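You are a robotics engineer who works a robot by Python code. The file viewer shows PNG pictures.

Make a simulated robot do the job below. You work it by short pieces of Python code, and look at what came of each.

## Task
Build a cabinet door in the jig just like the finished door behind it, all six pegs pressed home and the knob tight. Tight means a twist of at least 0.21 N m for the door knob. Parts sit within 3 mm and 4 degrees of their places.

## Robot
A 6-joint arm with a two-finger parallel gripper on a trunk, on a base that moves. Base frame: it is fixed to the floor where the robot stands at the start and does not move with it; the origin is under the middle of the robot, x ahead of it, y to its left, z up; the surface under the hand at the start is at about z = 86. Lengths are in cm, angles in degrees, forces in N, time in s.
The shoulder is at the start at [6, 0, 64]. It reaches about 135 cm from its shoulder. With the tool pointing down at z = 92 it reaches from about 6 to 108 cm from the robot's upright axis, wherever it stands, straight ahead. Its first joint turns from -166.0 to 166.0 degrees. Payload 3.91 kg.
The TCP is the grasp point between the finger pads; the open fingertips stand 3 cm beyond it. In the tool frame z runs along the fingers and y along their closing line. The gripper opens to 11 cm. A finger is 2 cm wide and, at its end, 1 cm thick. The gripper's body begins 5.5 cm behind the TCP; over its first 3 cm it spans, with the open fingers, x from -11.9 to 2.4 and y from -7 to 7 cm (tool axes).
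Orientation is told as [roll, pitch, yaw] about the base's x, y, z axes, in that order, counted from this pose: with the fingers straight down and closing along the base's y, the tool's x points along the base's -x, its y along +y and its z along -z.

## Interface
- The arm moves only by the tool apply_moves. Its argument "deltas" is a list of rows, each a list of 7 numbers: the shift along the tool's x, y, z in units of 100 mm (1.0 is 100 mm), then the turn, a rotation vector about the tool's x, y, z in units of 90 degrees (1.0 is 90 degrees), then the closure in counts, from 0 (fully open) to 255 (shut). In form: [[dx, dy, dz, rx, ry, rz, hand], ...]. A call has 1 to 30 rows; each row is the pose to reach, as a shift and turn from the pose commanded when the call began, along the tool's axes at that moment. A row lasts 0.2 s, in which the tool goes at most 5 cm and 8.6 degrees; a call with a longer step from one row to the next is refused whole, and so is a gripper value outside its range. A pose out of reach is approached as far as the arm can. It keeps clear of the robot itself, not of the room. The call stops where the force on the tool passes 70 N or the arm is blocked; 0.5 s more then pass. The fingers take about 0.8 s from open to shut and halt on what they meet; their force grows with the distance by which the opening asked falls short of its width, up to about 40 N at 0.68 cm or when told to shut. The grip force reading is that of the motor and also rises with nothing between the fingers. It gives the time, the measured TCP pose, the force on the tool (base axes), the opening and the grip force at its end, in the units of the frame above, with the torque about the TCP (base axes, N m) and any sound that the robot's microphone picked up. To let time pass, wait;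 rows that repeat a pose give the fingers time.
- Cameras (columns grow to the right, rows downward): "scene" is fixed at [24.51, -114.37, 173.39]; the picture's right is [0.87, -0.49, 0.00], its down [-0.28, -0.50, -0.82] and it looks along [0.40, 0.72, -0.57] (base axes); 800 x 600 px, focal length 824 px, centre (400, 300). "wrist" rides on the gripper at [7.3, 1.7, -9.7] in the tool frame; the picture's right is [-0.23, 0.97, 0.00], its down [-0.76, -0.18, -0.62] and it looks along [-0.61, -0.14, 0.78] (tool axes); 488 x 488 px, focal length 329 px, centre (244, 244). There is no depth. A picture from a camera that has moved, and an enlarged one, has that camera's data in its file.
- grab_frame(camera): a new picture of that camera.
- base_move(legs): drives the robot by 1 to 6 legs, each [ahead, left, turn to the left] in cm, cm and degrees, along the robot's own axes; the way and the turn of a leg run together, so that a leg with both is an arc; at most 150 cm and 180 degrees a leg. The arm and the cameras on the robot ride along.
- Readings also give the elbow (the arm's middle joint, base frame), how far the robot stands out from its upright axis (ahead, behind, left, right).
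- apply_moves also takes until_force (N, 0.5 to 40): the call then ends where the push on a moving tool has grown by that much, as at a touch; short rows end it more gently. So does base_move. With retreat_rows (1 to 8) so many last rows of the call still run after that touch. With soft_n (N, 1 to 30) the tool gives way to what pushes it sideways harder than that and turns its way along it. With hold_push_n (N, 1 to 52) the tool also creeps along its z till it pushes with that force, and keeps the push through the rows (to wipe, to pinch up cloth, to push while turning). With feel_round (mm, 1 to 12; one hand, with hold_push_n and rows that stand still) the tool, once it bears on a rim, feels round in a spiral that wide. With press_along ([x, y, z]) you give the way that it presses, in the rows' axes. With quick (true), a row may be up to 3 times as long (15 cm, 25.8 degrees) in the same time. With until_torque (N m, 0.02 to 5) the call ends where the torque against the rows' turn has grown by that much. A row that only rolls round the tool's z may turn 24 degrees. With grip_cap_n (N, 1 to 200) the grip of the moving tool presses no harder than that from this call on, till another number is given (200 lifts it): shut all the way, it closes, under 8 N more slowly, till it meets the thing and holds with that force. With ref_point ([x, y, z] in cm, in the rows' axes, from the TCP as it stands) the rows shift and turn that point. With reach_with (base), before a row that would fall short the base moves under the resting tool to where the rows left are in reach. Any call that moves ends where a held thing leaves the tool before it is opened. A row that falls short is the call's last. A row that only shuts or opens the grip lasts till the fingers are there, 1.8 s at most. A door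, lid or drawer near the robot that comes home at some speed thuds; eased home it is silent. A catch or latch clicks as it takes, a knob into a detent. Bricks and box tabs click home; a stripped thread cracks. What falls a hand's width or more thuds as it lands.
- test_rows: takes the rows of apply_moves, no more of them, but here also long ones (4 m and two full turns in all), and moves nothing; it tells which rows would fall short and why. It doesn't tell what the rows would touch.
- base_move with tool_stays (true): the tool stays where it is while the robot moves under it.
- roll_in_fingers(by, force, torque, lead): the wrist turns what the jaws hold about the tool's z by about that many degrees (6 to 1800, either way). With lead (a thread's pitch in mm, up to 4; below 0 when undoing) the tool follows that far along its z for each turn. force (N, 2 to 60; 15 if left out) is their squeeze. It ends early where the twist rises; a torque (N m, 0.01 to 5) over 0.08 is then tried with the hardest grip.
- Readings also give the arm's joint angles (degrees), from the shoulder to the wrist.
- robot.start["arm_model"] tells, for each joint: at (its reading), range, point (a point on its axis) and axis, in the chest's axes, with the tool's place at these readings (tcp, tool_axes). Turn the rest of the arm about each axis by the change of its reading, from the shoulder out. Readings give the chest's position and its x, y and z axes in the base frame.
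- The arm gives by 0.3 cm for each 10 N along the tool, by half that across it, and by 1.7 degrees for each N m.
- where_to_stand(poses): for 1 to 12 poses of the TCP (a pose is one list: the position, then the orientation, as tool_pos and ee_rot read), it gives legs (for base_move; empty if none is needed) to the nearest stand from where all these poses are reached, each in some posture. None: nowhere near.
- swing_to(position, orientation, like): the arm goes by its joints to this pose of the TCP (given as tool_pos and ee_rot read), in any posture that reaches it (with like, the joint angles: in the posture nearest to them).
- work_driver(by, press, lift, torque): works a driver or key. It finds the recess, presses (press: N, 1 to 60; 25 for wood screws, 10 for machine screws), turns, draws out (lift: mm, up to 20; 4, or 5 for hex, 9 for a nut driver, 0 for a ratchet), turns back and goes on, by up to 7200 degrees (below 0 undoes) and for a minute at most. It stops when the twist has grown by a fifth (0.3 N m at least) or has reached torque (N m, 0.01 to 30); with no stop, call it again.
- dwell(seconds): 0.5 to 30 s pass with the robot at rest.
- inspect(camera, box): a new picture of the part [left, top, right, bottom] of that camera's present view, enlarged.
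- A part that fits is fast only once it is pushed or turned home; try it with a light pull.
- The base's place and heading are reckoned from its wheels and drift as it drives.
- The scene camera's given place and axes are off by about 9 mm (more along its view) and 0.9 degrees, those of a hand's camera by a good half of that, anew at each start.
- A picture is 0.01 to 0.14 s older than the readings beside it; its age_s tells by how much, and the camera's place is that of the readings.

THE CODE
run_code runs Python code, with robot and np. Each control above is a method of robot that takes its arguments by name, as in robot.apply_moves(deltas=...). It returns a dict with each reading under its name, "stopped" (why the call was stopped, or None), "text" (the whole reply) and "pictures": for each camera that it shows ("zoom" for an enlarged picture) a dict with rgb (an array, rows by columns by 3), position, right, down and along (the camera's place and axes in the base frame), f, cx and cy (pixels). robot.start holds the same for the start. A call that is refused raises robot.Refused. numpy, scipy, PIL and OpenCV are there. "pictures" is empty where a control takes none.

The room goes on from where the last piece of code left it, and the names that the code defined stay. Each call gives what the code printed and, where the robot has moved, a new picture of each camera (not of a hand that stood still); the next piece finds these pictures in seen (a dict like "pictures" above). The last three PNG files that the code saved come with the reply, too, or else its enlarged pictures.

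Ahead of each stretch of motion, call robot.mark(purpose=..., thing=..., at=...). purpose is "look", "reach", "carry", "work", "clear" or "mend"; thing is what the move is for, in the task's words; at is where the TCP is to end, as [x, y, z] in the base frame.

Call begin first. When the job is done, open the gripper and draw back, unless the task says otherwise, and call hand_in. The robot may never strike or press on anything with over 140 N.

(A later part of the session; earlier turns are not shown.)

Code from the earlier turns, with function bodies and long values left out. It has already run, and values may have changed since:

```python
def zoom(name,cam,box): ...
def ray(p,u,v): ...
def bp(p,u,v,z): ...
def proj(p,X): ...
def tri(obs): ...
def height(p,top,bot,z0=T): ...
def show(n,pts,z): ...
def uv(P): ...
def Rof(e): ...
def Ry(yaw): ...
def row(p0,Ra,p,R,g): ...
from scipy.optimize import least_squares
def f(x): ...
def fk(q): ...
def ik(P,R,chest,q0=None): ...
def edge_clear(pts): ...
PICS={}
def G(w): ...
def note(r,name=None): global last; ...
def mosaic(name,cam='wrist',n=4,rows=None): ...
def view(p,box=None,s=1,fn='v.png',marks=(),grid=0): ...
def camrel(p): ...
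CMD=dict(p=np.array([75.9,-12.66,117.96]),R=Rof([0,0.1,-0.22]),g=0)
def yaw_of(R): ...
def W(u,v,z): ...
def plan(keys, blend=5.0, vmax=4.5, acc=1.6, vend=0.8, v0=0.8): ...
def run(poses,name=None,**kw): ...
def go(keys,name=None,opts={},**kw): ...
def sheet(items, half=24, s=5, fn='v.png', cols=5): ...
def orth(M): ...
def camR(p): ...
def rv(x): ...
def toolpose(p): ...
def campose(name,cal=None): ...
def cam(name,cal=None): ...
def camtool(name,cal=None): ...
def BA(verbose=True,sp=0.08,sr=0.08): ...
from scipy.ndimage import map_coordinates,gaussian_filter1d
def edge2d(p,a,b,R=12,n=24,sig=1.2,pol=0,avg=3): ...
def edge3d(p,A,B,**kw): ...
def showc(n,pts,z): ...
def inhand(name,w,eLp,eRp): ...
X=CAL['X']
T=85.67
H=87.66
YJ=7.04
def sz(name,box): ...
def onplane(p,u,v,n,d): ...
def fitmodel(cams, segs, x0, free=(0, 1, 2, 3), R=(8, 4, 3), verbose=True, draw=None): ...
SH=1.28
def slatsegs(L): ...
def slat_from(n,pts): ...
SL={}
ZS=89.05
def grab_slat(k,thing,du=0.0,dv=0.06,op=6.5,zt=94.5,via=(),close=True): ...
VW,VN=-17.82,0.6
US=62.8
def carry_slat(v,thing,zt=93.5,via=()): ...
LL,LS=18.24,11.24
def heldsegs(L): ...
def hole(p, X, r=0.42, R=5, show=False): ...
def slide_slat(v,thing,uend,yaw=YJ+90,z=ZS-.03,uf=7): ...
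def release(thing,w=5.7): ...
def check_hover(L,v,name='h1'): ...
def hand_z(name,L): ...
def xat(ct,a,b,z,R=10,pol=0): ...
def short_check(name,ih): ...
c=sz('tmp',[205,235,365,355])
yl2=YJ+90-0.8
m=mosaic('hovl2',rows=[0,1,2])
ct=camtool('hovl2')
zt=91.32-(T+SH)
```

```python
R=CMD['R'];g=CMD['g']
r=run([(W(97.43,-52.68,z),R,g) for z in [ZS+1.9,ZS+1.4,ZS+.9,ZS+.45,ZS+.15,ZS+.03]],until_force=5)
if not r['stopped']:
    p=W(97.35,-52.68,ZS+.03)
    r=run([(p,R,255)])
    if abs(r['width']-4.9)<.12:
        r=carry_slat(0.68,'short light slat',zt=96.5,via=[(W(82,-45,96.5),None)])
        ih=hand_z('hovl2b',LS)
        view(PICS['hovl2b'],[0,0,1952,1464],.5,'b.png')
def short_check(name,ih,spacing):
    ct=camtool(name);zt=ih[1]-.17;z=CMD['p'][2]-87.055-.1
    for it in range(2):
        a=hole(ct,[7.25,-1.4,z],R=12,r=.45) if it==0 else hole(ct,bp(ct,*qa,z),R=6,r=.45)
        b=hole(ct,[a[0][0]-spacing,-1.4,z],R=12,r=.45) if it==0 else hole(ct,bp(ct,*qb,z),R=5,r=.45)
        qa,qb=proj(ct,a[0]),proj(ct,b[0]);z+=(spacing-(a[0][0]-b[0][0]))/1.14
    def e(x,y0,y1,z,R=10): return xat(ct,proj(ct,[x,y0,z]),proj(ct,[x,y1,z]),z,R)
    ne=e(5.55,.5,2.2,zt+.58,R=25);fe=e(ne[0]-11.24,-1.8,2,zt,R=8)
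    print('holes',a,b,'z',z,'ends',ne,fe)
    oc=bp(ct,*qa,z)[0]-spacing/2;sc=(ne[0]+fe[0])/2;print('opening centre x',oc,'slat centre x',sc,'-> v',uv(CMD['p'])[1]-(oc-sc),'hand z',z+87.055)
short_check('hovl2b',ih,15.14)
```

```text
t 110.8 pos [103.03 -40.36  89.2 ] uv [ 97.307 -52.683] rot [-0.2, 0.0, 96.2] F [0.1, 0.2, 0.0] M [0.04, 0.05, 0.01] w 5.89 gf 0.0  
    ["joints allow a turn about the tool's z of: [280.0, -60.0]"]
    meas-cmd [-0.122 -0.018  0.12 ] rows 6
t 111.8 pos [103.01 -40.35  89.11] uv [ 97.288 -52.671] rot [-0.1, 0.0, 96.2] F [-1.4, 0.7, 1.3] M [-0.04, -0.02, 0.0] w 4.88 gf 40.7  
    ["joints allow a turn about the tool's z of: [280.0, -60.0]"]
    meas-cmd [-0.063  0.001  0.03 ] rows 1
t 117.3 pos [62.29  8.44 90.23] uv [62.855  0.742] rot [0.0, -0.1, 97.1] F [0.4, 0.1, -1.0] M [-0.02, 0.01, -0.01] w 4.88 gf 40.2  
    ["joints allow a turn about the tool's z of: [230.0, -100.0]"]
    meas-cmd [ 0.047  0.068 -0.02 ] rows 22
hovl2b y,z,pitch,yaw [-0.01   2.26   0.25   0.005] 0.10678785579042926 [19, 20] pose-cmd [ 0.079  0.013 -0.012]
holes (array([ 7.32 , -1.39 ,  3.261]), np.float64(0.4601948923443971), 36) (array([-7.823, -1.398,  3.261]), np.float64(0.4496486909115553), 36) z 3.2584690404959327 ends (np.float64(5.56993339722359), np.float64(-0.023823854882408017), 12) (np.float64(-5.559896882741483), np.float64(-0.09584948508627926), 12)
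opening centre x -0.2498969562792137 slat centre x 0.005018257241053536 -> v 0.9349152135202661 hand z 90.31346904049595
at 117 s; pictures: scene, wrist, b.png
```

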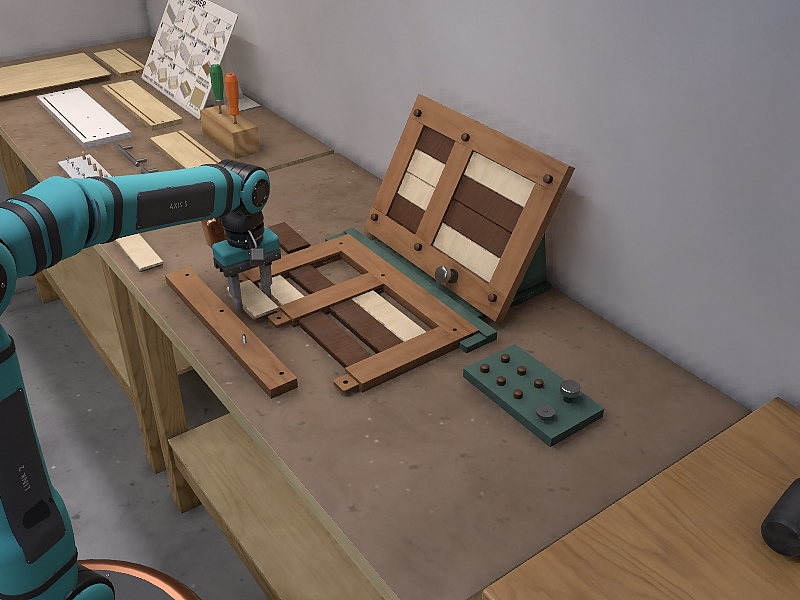

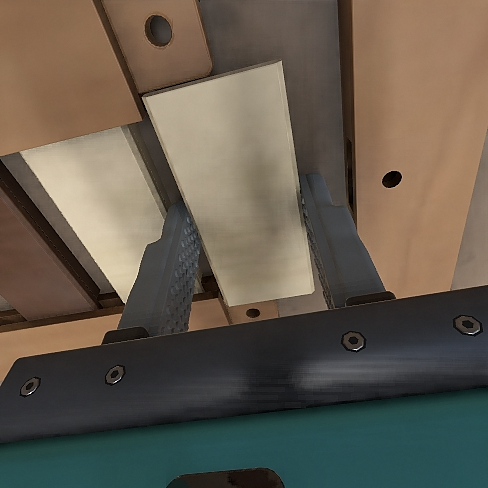

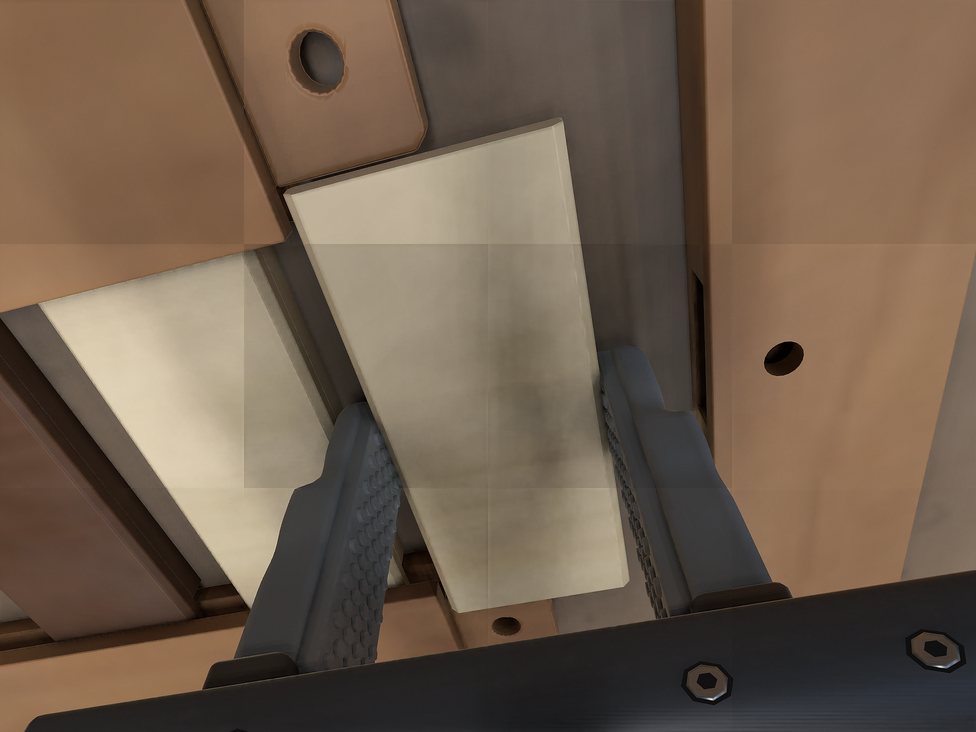

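```python
def slide_slat(v,thing,uend,yaw=YJ+90,z=ZS-.03,uf=7):
    robot.mark(purpose='work',thing=thing,at=list(W(uend,v,z)))
    R=Ry(yaw);z0=CMD['p'][2]
    ps=[(W(US,v,zz),R,255) for zz in [z0-.2,z0-.6,z+.2]]+[(W(US+.1,v,z),R,255)]
    n=int(np.ceil((uend-US-.45)/.48))
    ps+=[(W(u,v,z),R,255) for u in np.linspace(US+.45,uend,n+1)]
    return run(ps,until_force=uf)
def tenons():
    c=sz('tmp',[205,235,445,415]);o=[]
    for nm,v in [('right',-28.95),('mid',-6.9),('left',8.15)]:
        h,rr,n=hole(c,W(64.24,v,87.055),R=3);print(nm,'tenon hole',uv(h),round(rr,3),n);o.append(uv(h))
    return c,o
r=slide_slat(0.87,'short light slat',69.3,z=ZS+.03)
c,o=tenons();view(c,fn='a.png')
if not r['stopped']:
    release('short light slat')
    r=grab_slat('d2','short dark slat',du=.1,dv=.06)
    if abs(r['width']-4.9)<.12:
        r=carry_slat(0.75,'short dark slat',zt=92.5)
        ih=hand_z('hovd2',LS)
        view(PICS['hovd2'],[0,0,1952,1464],.5,'b.png')
        short_check('hovd2',ih,o[2][1]-o[1][1])
```

```text
t 121.5 pos [68.62  9.43 89.13] uv [69.258  0.949] rot [-0.1, -0.2, 97.1] F [-1.6, 0.2, 2.7] M [0.02, -0.02, 0.04] w 4.88 gf 40.5  
    ["joints allow a turn about the tool's z of: [230.0, -100.0]"]
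    meas-cmd [-0.051  0.073  0.05 ] rows 18
right tenon hole [ 64.237 -29.001  87.055] 0.443 36
mid tenon hole [64.227 -7.04  87.055] 0.439 35
left tenon hole [64.228  8.183 87.055] 0.439 34
t 123.0 pos [68.63  9.44 89.14] uv [69.27   0.957] rot [0.0, -0.1, 97.1] F [0.2, 0.6, 0.1] M [0.02, 0.01, -0.02] w 5.68 gf 0.0  
    ['mean force: [-0.31, 0.0, 0.03]', "joints allow a turn about the tool's z of: [230.0, -100.0]"]
    meas-cmd [-0.041  0.083  0.06 ] rows 1
t 126.3 pos [77.53 28.12 88.9 ] uv [80.392 18.406] rot [-0.1, 0.0, 94.7] F [1.3, -2.1, 5.0] M [-0.01, -0.06, 0.03] w 4.89 gf 40.0  
    ['mean force: [0.62, -0.91, 3.83]', "joints allow a turn about the tool's z of: [220.0, -110.0]"]
    meas-cmd [-0.017 -0.094 -0.15 ] rows 13
t 128.9 pos [62.29  8.61 90.32] uv [62.876  0.911] rot [0.1, 0.3, 97.0] F [-0.6, -0.5, -1.2] M [-0.01, 0.01, -0.02] w 4.89 gf 40.2  
    ["joints allow a turn about the tool's z of: [230.0, -110.0]"]
    meas-cmd [0.055 0.169 0.07 ] rows 11
hovd2 y,z,pitch,yaw [-0.009  2.106 -0.002 -0.162] 0.20980088118011567 [15, 19] pose-cmd [ 0.055  0.09  -0.024]
holes (array([ 7.228, -1.502,  3.46 ]), np.float64(0.4313647992666813), 35) (array([-8.   , -1.401,  3.46 ]), np.float64(0.4464091501784937), 28) z 3.455396327976365 ends (np.float64(5.517002708450775), np.float64(0.5171635851607818), 4) (np.float64(-5.869801958271218), np.float64(0.005225494519888157), 7)
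opening centre x -0.38263013191075146 slat centre x -0.17639962491022132 -> v 0.9562305070005293 hand z 90.51039632797637
at 129 s; pictures: scene, wrist, a.png, b.png
```

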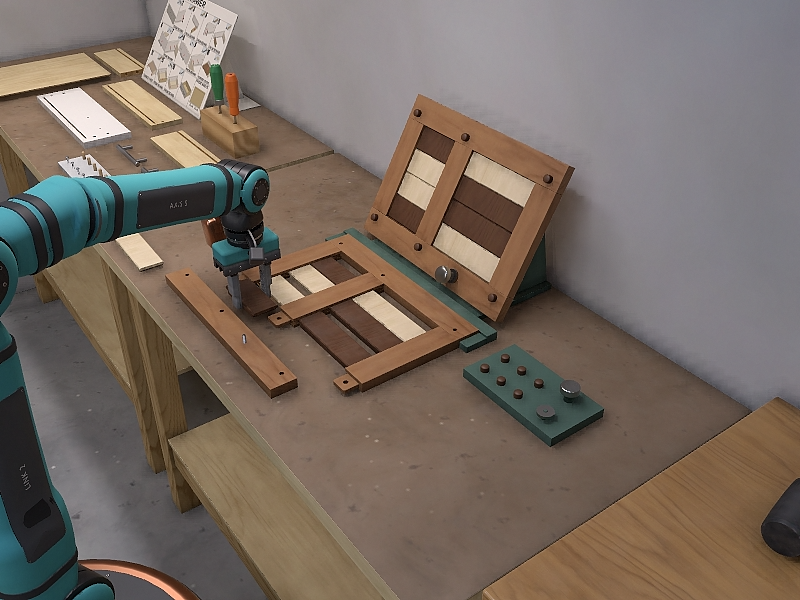

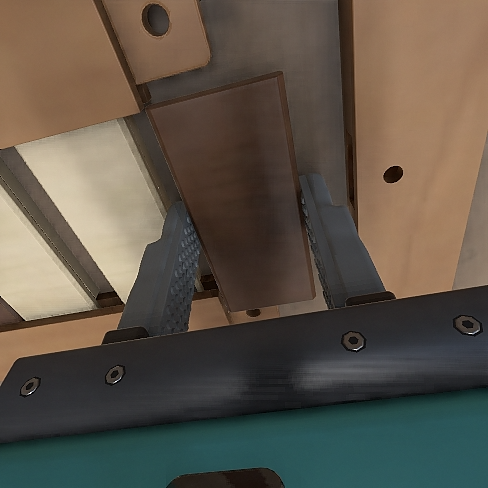

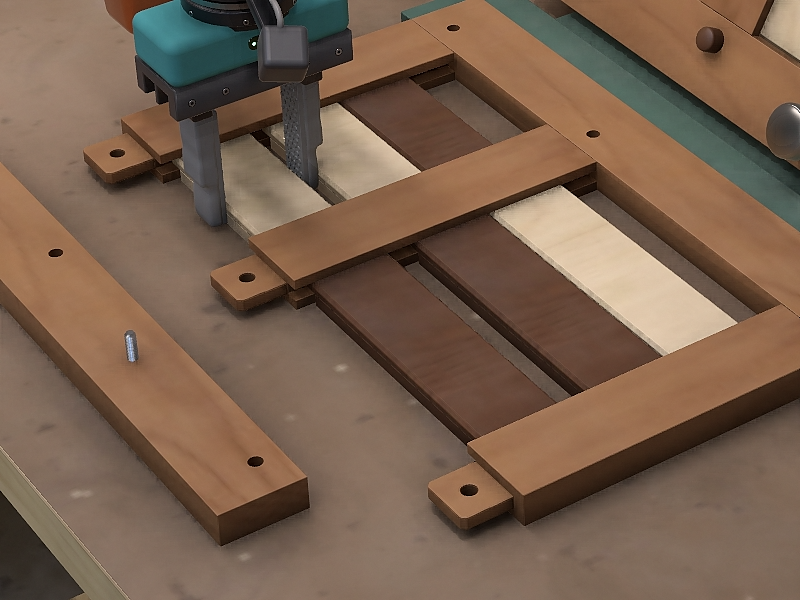

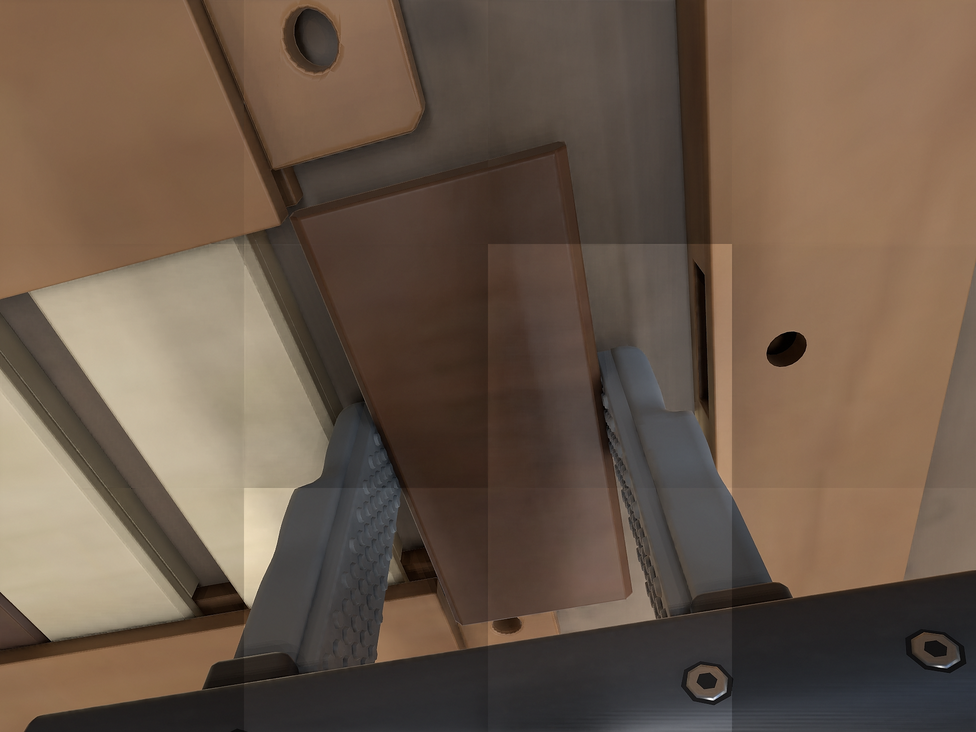

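```python
ct=camtool('hovd2');sp=15.22
for z in [3.1,3.2,3.3]:
    a=hole(ct,bp(ct,625,78,z),R=6,r=.45);b=hole(ct,bp(ct,1014,1248,z),R=4,r=.45);print(z,a,b,a[0][0]-b[0][0])
zt=2.106-.17
print(xat(ct,(800,369),(1090,293),zt+.58,R=8),xat(ct,(940,1246),(1230,1200),zt,R=8))
```

```text
3.1 (array([ 7.628, -1.324,  3.1  ]), np.float64(0.4511359071877477), 36) (array([-7.568, -1.319,  3.1  ]), np.float64(0.4364363959810393), 30) 15.196409046938735
3.2 (array([ 7.626, -1.346,  3.2  ]), np.float64(0.4549961387244001), 36) (array([-7.69 , -1.342,  3.2  ]), np.float64(0.43792944406972734), 29) 15.316563486872855
3.3 (array([ 7.624, -1.37 ,  3.3  ]), np.float64(0.4571743510778555), 36) (array([-7.809, -1.365,  3.3  ]), np.float64(0.44110672599667794), 29) 15.43316875890968
(np.float64(5.332627804849469), np.float64(0.40802249915232713), 12) (np.float64(-5.889072744463117), np.float64(0.20933932137781391), 10)
at 129 s; pictures: none, as the robot has not moved
```

```python
r=slide_slat(0.46,'short dark slat',67.15,z=ZS-.03,yaw=YJ+89.85)
c,o=tenons();view(c,fn='a.png')
```

```text
t 132.2 pos [66.47  8.59 89.08] uv [67.022  0.379] rot [0.1, 0.2, 97.0] F [-0.5, 0.9, -0.8] M [0.0, 0.01, 0.02] w 4.89 gf 40.2  
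    ["joints allow a turn about the tool's z of: [230.0, -100.0]"]
    meas-cmd [-0.117 -0.097  0.06 ] rows 14
right tenon hole [ 64.235 -29.002  87.055] 0.442 36
mid tenon hole [64.247 -6.983 87.055] 0.437 34
left tenon hole [64.227  8.171 87.055] 0.434 34
at 132 s; pictures: scene, wrist, a.png
```

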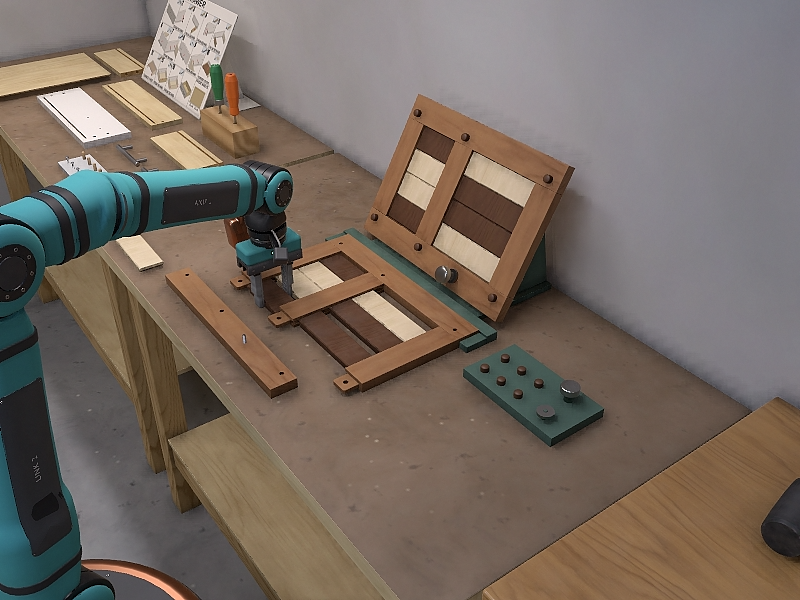

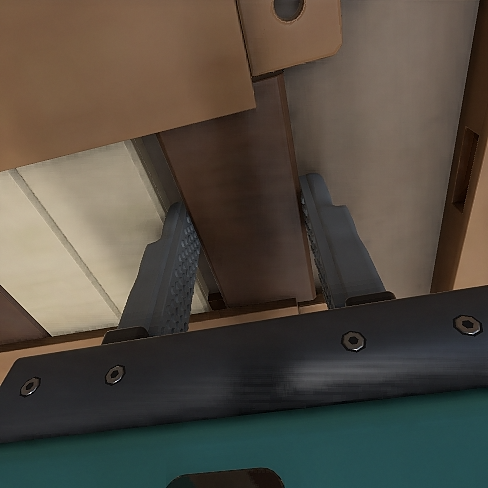

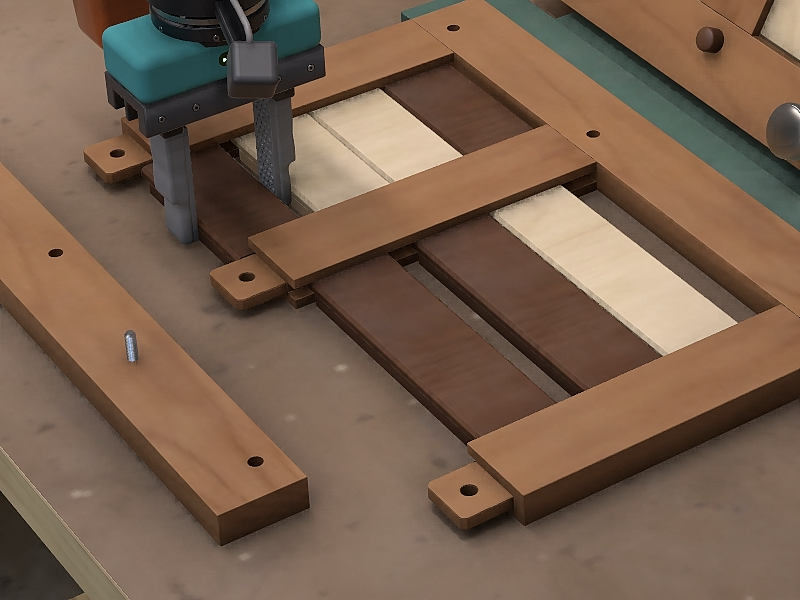

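```python
release('short dark slat',5.5)
r=grab_slat('L2','long light slat',du=.05,dv=.05)
if abs(r['width']-4.9)<.12:
    r=carry_slat(VW,'long light slat',zt=94)
    ih=hand_z('hovL2',LL)
    xs=check_hover(LL,VW)
    ct=camtool('hovL2');print(hole(ct,bp(ct,1586,372,2.55),R=10))
```

```text
t 132.8 pos [66.43  8.68 89.01] uv [66.993  0.473] rot [0.0, 0.0, 96.9] F [-3.8, -1.2, 2.5] M [-0.02, 0.02, -0.04] w 5.42 gf 0.1  
    ['mean force: [-4.09, -0.97, 0.94]', "joints allow a turn about the tool's z of: [230.0, -100.0]"]
    meas-cmd [-0.157 -0.007 -0.01 ] rows 1
t 136.9 pos [48.46 39.27 89.01] uv [52.908 33.035] rot [0.0, 0.2, 96.1] F [-1.1, -0.3, 2.3] M [0.03, 0.02, 0.03] w 4.91 gf 40.1  
    ['mean force: [-0.47, -0.26, 1.13]', "joints allow a turn about the tool's z of: [200.0, -130.0]"]
    meas-cmd [-0.114 -0.045 -0.04 ] rows 16
t 141.4 pos [ 64.39 -10.01  90.38] uv [ 62.678 -17.826] rot [-0.1, -0.2, 97.1] F [0.1, 0.6, -0.2] M [-0.01, -0.03, -0.01] w 4.91 gf 39.9  
    ["joints allow a turn about the tool's z of: [250.0, -90.0]"]
    meas-cmd [-0.121 -0.021  0.13 ] rows 17
hovL2 y,z,pitch,yaw [-0.007  2.117  0.008  0.215] 0.10250861908099491 [21, 21] pose-cmd [-0.014 -0.061  0.054]
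fit [ 62.962 -17.756  86.87   -0.5  ] res [((-1.6), 15), ((1.0), 16), ((0.1), 16), ((-0.1), 16)]
(array([3.585, 6.341, 2.55 ]), np.float64(0.40507980230714064), 36)
at 141 s; pictures: scene, wrist, a.png
```

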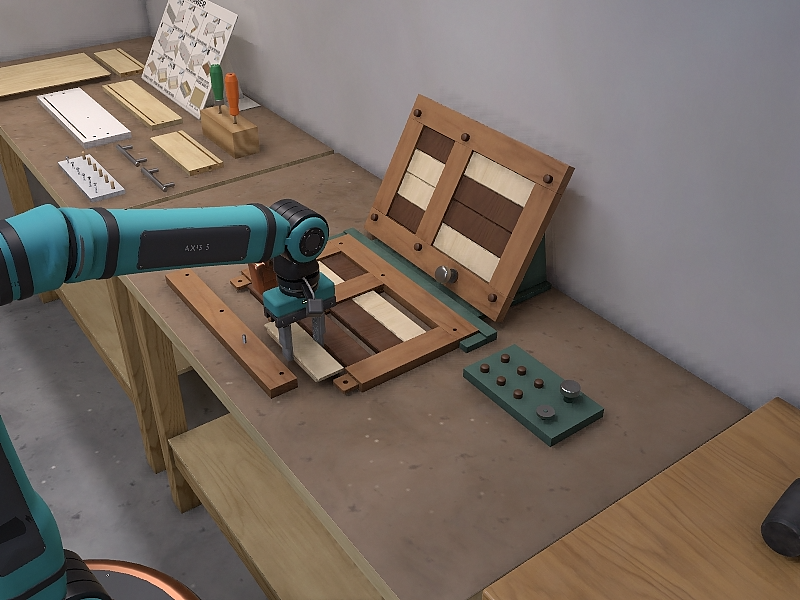

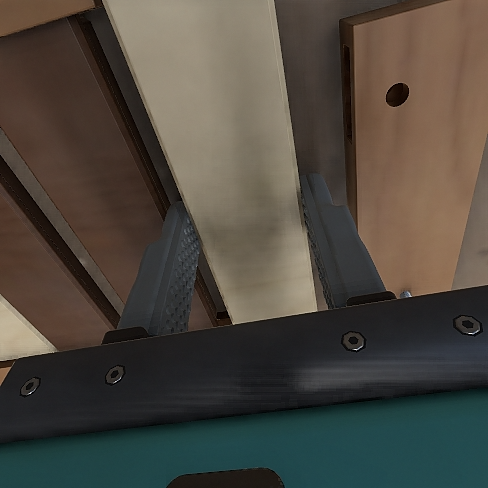

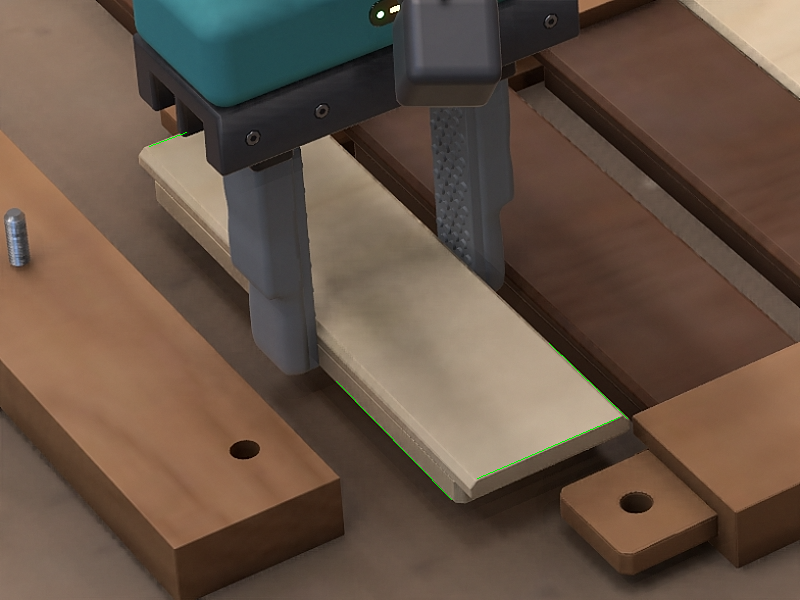

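```python
r=slide_slat(VW-.08,'long light slat',67.05,z=ZS-.04,yaw=YJ+90.2)
c,o=tenons();view(c,fn='a.png')
```

```text
t 144.5 pos [68.66 -9.46 89.07] uv [ 66.983 -17.804] rot [0.1, 0.1, 97.0] F [-0.5, -0.3, 1.3] M [-0.1, 0.01, -0.02] w 4.91 gf 39.9  
    ["joints allow a turn about the tool's z of: [250.0, -80.0]"]
    meas-cmd [-0.078  0.087  0.06 ] rows 13
right tenon hole [ 64.215 -28.991  87.055] 0.437 36
mid tenon hole [64.224 -6.805 87.055] 0.437 36
left tenon hole [64.206  8.166 87.055] 0.439 36
at 145 s; pictures: scene, wrist, a.png
```

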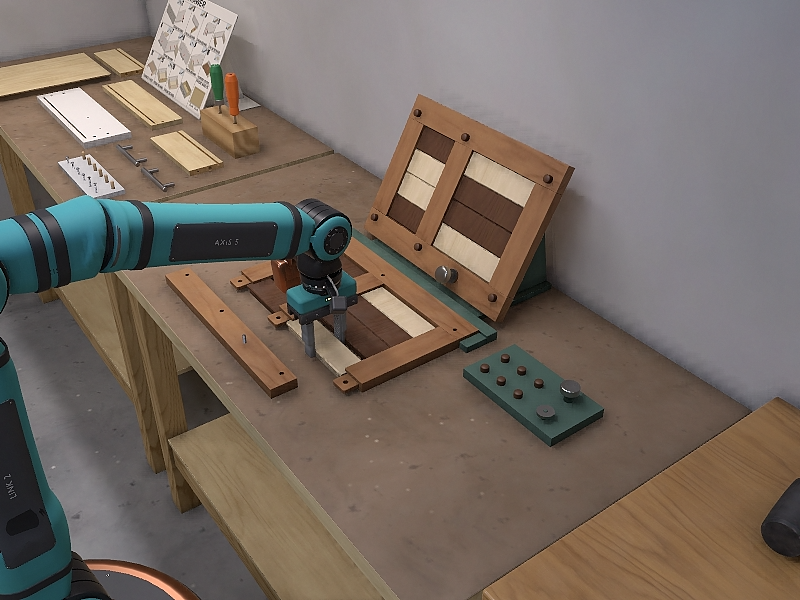

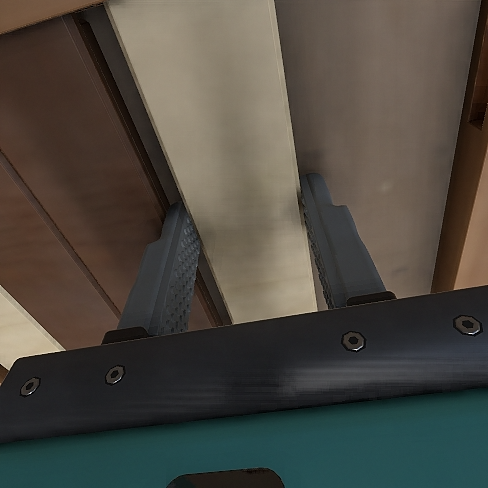

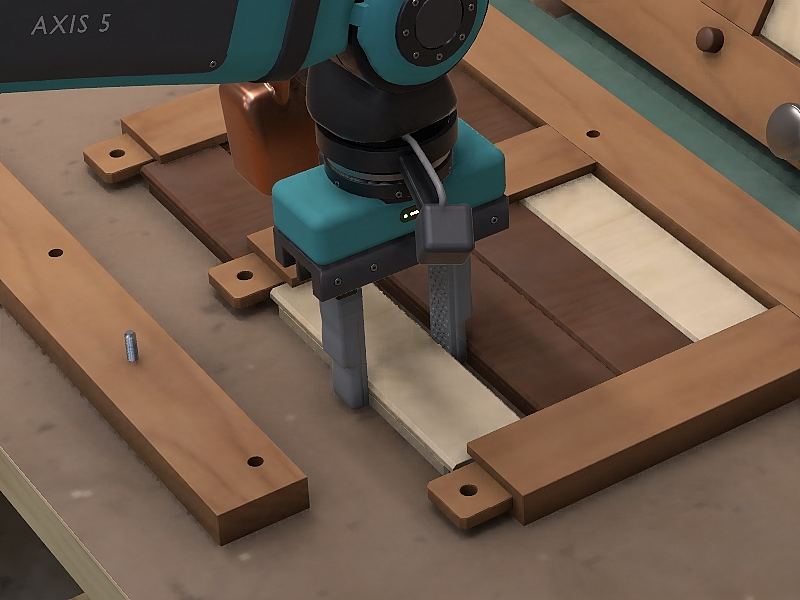

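```python
HS=[uv(hole(c,W(56.6,v,H),R=3,r=.4)[0]) for v in (-21.68,0.29)]
print(HS,uv(hole(cam('Sst2a'),W(56.6,15.25,H),R=5,r=.4)[0]),uv(hole(cam('Sst2a'),W(56.6,.3,H),R=5,r=.4)[0]),uv(hole(cam('Sst2b'),W(56.6,-21.7,H),R=5,r=.4)[0]))
release('long light slat',5.5)
t=W(55.56,-4.05,89.1)
robot.mark(purpose='reach',thing='knob stile',at=list(t))
ps=plan([(W(67.05,-17.9,93.5),None),(W(55.56,-4.05,93.5),YJ+90,G(6.8)),(t,YJ+90)],blend=[2.2,2.2],vend=.3,acc=1.2)
r=run(ps+[ps[-1],(t,ps[-1][1],255)])
m=mosaic('atST',rows=[0,1,2]);m['cmd']=CMD['p'].copy();view(m,[0,0,1952,1464],.5)
```

```text
[array([ 56.57 , -21.687,  87.66 ]), array([56.563,  0.267, 87.66 ])] [56.555 15.232 87.66 ] [56.562  0.264 87.66 ] [ 56.568 -21.687  87.66 ]
t 145.1 pos [68.77 -9.31 89.05] uv [ 67.11  -17.668] rot [0.2, 0.1, 97.0] F [-5.2, -0.6, 0.9] M [-0.01, 0.07, -0.02] w 5.43 gf 0.0  
    ['mean force: [-5.28, -0.9, 1.4]', "joints allow a turn about the tool's z of: [250.0, -80.0]"]
    meas-cmd [0.032 0.237 0.04 ] rows 1
t 148.4 pos [55.48  2.99 89.08] uv [55.428 -3.832] rot [0.0, 0.1, 97.0] F [0.1, -0.4, 1.7] M [-0.34, -0.06, 0.2] w 4.98 gf 40.1  
    ['mean force: [0.21, 0.08, 0.47]', "joints allow a turn about the tool's z of: [230.0, -100.0]"]
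    meas-cmd [-0.158  0.2   -0.02 ] rows 12
at 148 s; pictures: scene, wrist, v.png
```

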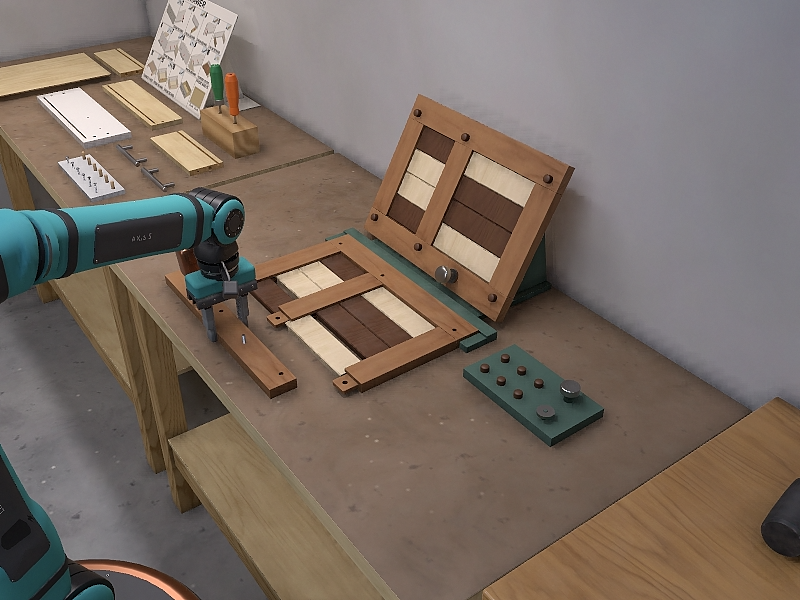

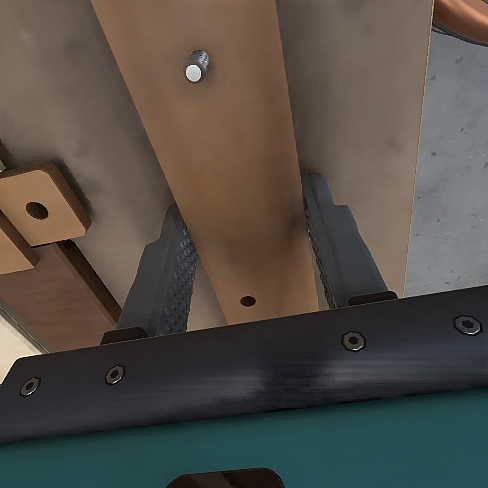

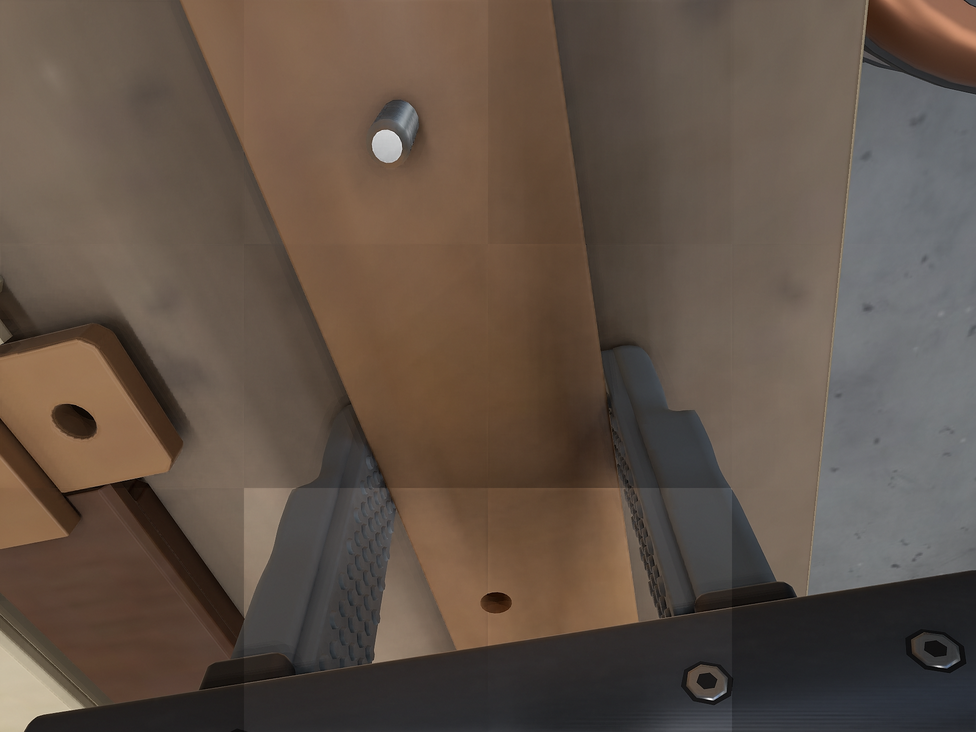

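```python
robot.mark(purpose='carry',thing='knob stile',at=list(W(59.5,-11.2,89.1)))
ps=plan([(W(55.6,-4.05,90.6),None),(W(58.8,-11.15,90.6),None),(W(59.5,-11.15,89.1),None)],blend=[.8,.8],vmax=2.2,vend=.25,acc=.7,v0=.5)
r=run(ps+[ps[-1]]*2)
def frame_check(ust,name='fc'):
    c=sz(name,[195,235,435,415]);o={}
    for nm,v in [('right',-28.95),('mid',-6.85),('left',8.15)]:
        if ust<62: h,rr,n=hole(c,W(64.24,v,87.055),R=3);print(nm,'tenon hole',uv(h),round(rr,3),n)
        h,rr,n=hole(c,W(ust,v,H),R=3,r=.4);print(nm,'stile hole',uv(h),round(rr,3),n)
    return c
c=frame_check(60.5);view(c,fn='a.png')
m=mosaic('ST1',rows=[0,1,2]);m['cmd']=CMD['p'].copy();view(m,[0,0,1952,1464],.5)
```

```text
t 150.5 pos [60.3  -3.73 89.06] uv [ 59.388 -11.092] rot [0.1, 0.1, 97.0] F [0.4, 0.7, -2.8] M [-0.02, -0.03, -0.03] w 4.98 gf 40.0  
    ['mean force: [-0.1, -0.14, -2.84]', "joints allow a turn about the tool's z of: [240.0, -90.0]"]
    meas-cmd [-0.118  0.043 -0.04 ] rows 10
right tenon hole [ 64.095 -29.017  87.055] 0.439 36
right stile hole [ 60.631 -28.637  87.66 ] 0.394 36
mid tenon hole [64.081 -6.829 87.055] 0.455 19
mid stile hole [60.611 -6.672 87.66 ] 0.391 36
left tenon hole [64.134  7.605 87.055] 0.51 16
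left stile hole [60.394  8.28  87.66 ] 0.214 22
at 151 s; pictures: scene, wrist, a.png, v.png
```

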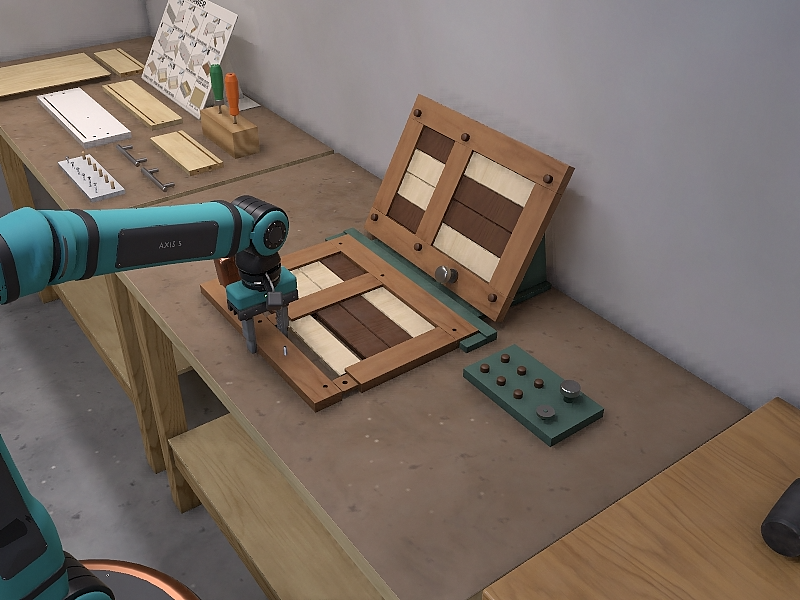

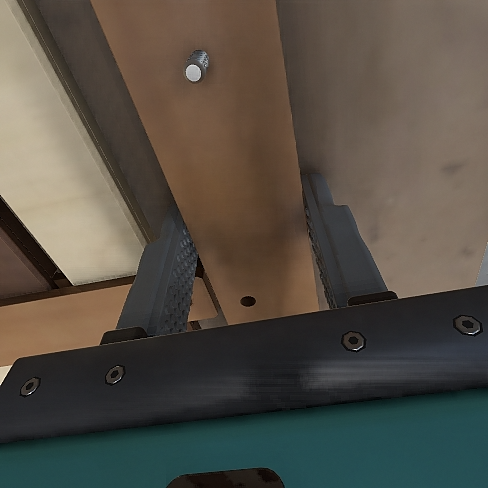

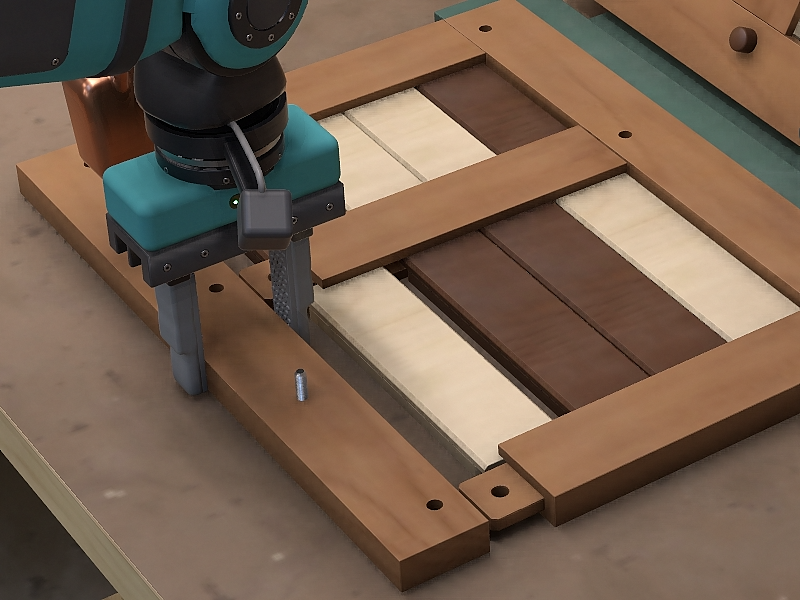

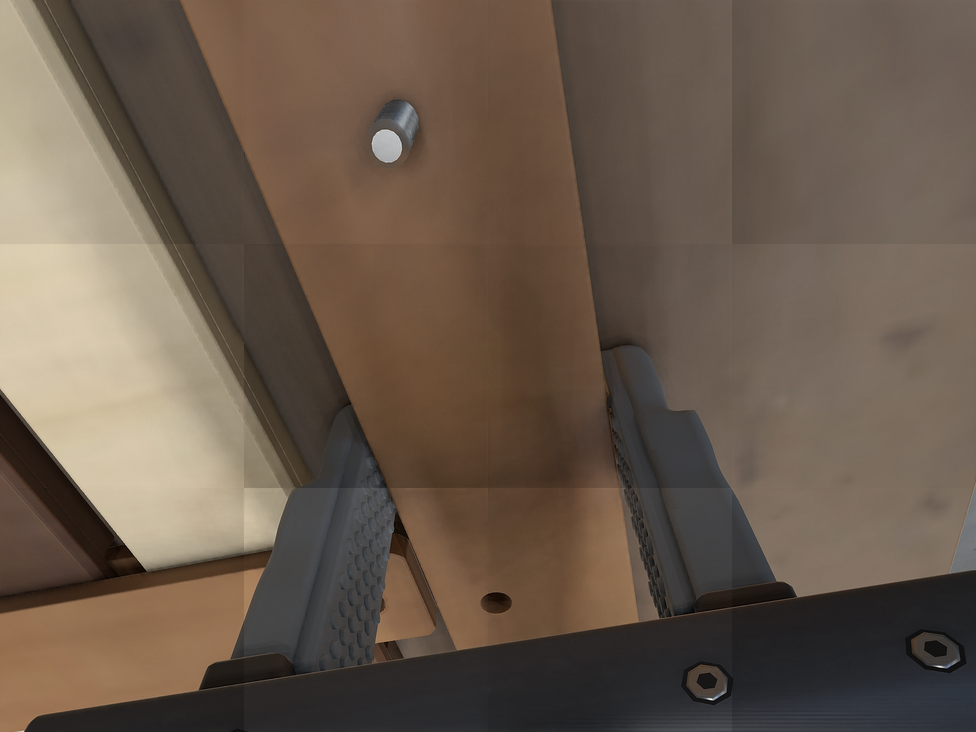

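```python
robot.mark(purpose='work',thing='knob stile',at=list(W(61.9,-11.25,88.95)))
ps=[(W(u,-11.25,88.95),CMD['R'],255) for u in [59.55,59.75,60.0,60.25,60.5,60.75,61.05,61.35,61.65,61.9]]
r=run(ps,until_force=12)
c=frame_check(62.95);view(c,fn='a.png')
```

```text
t 152.9 pos [62.63 -3.53 88.95] uv [ 61.725 -11.179] rot [0.1, 0.1, 97.0] F [-4.2, 0.9, -0.1] M [-0.16, -0.02, -0.28] w 4.98 gf 40.2  
    ["joints allow a turn about the tool's z of: [240.0, -90.0]"]
    meas-cmd [-0.182  0.049  0.   ] rows 10
right stile hole [ 62.914 -28.87   87.66 ] 0.396 36
mid stile hole [62.881 -6.929 87.66 ] 0.393 36
left stile hole [62.837  8.036 87.66 ] 0.381 20
at 153 s; pictures: scene, wrist, a.png
```

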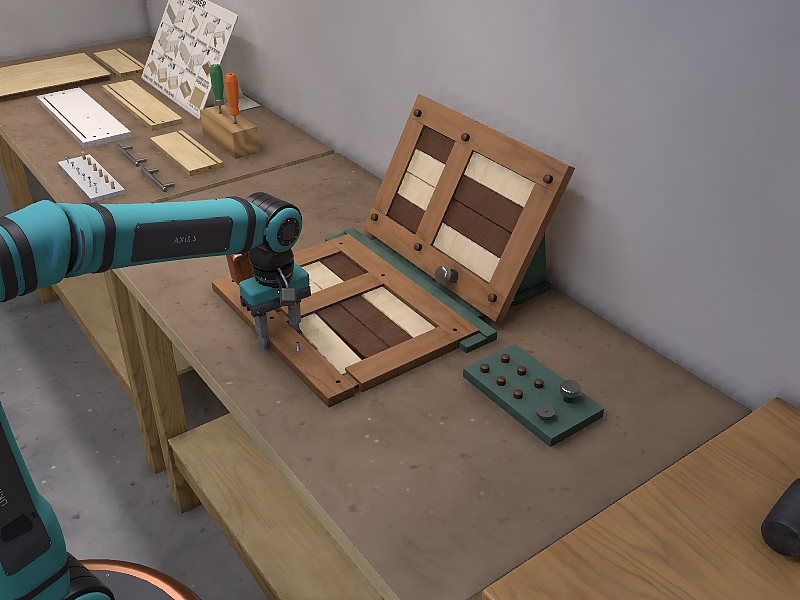

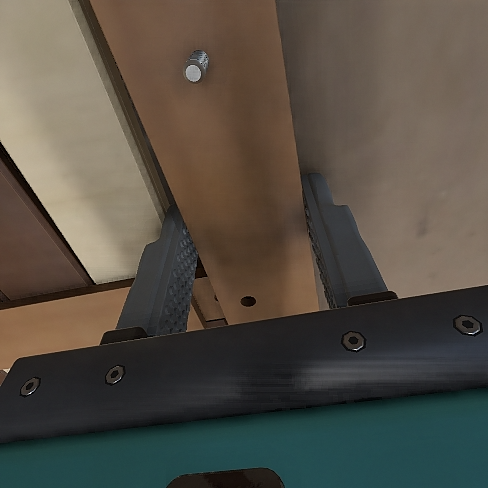

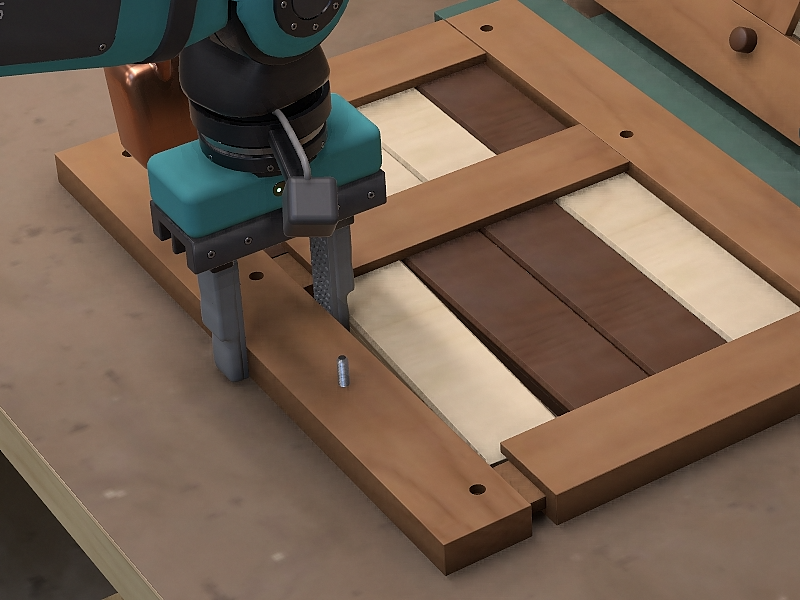

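```python
robot.mark(purpose='work',thing='knob stile',at=list(W(63.7,-11.2,90.45)))
R=CMD['R'];g=G(5.6)
r=run([(W(61.65,-11.25,88.97),R,g),(W(61.65,-11.25,88.97),R,g),(W(61.65,-11.25,89.7),R,g),(W(61.7,-11.2,90.3),R,g),(W(61.85,-11.15,90.45),R,g)])
ps=[(W(u,-11.15,90.45),R,g) for u in [62.2,62.55,62.9,63.2,63.45,63.7,63.9,64.1,64.3,64.5]]
r=run(ps,until_force=25)
c=frame_check(64.25);view(c,fn='a.png')
```

```text
t 154.1 pos [62.72 -3.46 90.29] uv [ 61.823 -11.121] rot [0.1, 0.0, 96.9] F [0.3, -0.3, -0.2] M [0.03, 0.02, -0.01] w 5.6 gf 0.0  
    ["joints allow a turn about the tool's z of: [240.0, -90.0]"]
    meas-cmd [-0.03   0.025 -0.16 ] rows 5
t 156.7 pos [64.48 -3.32 90.38] uv [ 63.587 -11.198] rot [1.2, 0.0, 96.9] F [-13.1, -2.0, 1.4] M [-0.08, 0.27, 0.01] w 5.78 gf 6.6 STOP stopped in row 10: the force on the tool changed by as much as was asked; the commanded pose now lies on the row's line, as far along as the tool got
    ["joints allow a turn about the tool's z of: [240.0, -90.0]", "stopped in row 10: the force on the tool changed by as much as was asked; the commanded pose now lies on the row's line, as far along as the tool got"]
    meas-cmd [-0.9   -0.159 -0.07 ] rows 10
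right stile hole [ 64.267 -28.853  87.66 ] 0.393 36
mid stile hole [64.263 -6.905 87.66 ] 0.39 35
left stile hole [64.253  8.055 87.66 ] 0.393 36
at 157 s; pictures: scene, wrist, a.png
```

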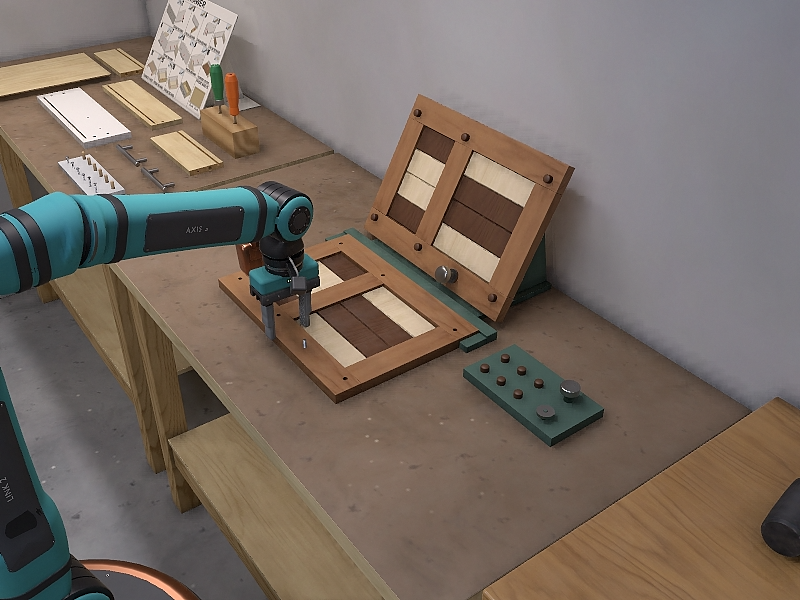

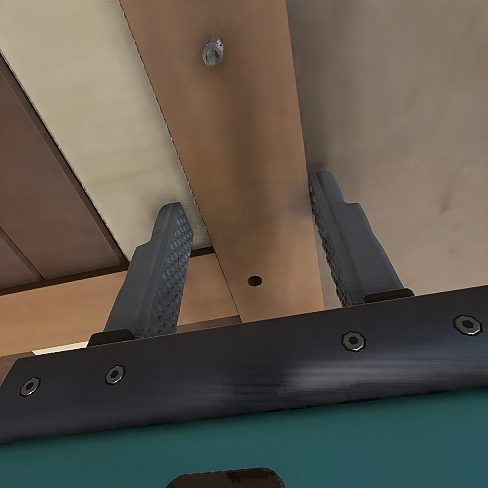

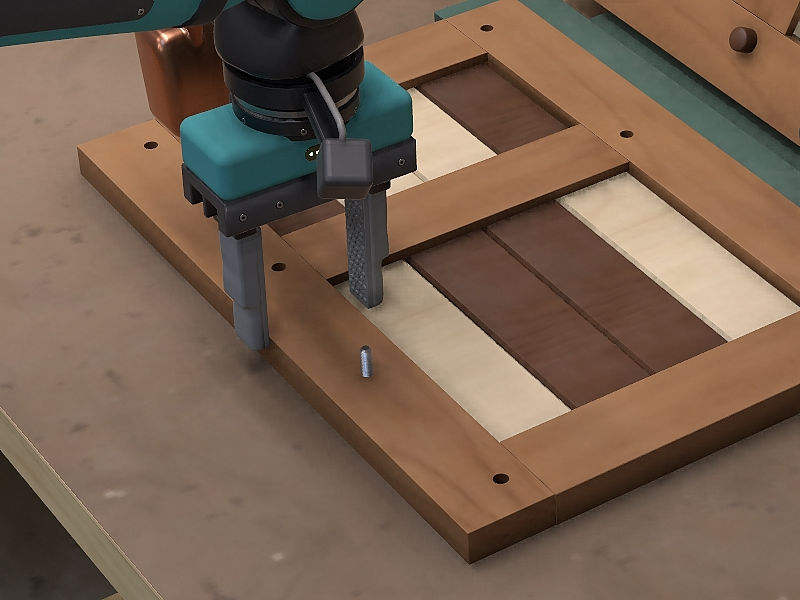

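```python
TR=87.49
def arcfit(p,X,r,a0=None,span=150,R=5,n=24,fixr=False,pol=0):
    # fit a horizontal circle's arc that faces the camera (a0 None) ; returns centre,r,inliers
    X=np.array(X,float)
    for Rr in (R*1.6,R*.7):
        d=np.array(p['position'])-X;ac=np.arctan2(d[1],d[0])+(0 if a0 is None else np.radians(a0))
        pts=[];c0=proj(p,X)
        for a in ac+np.radians(np.linspace(-span/2,span/2,n)):
            q=proj(p,X+r*np.array([np.cos(a),np.sin(a),0]));q2=proj(p,X+r*np.array([np.cos(a+.01),np.sin(a+.01),0]))
            dd=(q2-q)/np.linalg.norm(q2-q);nn=np.array([-dd[1],dd[0]]);nn*=np.sign(nn@(q-c0))
            ts=np.arange(-Rr,Rr+.01,.25);Q=q+ts[:,None]*nn
            x0,y0=max(int(Q[:,0].min())-2,0),max(int(Q[:,1].min())-2,0);sub=p['rgb'][y0:int(Q[:,1].max())+3,x0:int(Q[:,0].max())+3].astype(float)
            pr=np.stack([map_coordinates(sub[...,k],[Q[:,1]-.5-y0,Q[:,0]-.5-x0],order=1,mode='nearest') for k in range(3)],-1)
            if pol==2: pr=(pr[:,:1]-pr[:,1:2])/(pr.sum(1,keepdims=True)+30)
            g=np.linalg.norm(gaussian_filter1d(pr,4,axis=0,order=1),axis=1)
            pts.append(bp(p,*Q[np.argmax(g)],X[2]))
        pts=np.array(pts)
        if fixr:
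            s=least_squares(lambda y:(np.hypot(*(pts[:,:2]-y[:2]).T)-r)/.02,X[:2],loss='cauchy');X[:2]=s.x
        else:
            s=least_squares(lambda y:(np.hypot(*(pts[:,:2]-y[:2]).T)-y[2])/.02,[X[0],X[1],r],loss='cauchy');X[:2]=s.x[:2];r=s.x[2]
    return X,r,int((np.abs(s.fun)<1.5).sum())
ct=cam('Stray');PEG=[]
for q in [(132,163),(241,110),(219,230),(329,175),(310,300),(420,243)]:
    Xp,rr,n=arcfit(ct,bp(ct,*q,TR),.75,span=175,pol=2);PEG.append(uv(Xp));print(uv(Xp),round(rr,3),n)
for nm,i in [('hovC',5),('hovC',3),('hovl2',5),('base',0),('base',1),('base',4)]:
    Xp,rr,n=arcfit(cam(nm),W(*PEG[i]),.75,span=175,R=12,pol=2);print(nm,i,uv(Xp),round(rr,3),n)
view(PICS['hovl2'],[1500,460,1952,1200],1.4,'a.png')
c=sz('knobz',[525,370,595,423]);view(c,fn='b.png')
```

```text
[ 84.101 -40.31   87.49 ] 0.716 24
[ 88.575 -40.318  87.49 ] 0.711 24
[ 84.094 -44.303  87.49 ] 0.712 24
[ 88.589 -44.297  87.49 ] 0.724 24
[ 84.099 -48.29   87.49 ] 0.715 24
[ 88.587 -48.283  87.49 ] 0.722 24
hovC 5 [ 88.587 -48.315  87.49 ] 0.716 24
hovC 3 [ 88.593 -44.332  87.49 ] 0.718 24
hovl2 5 [ 88.511 -48.343  87.49 ] 0.719 23
base 0 [ 84.111 -40.342  87.49 ] 0.719 24
base 1 [ 88.589 -40.331  87.49 ] 0.708 24
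base 4 [ 84.108 -48.333  87.49 ] 0.717 24
at 157 s; pictures: a.png, b.png
```

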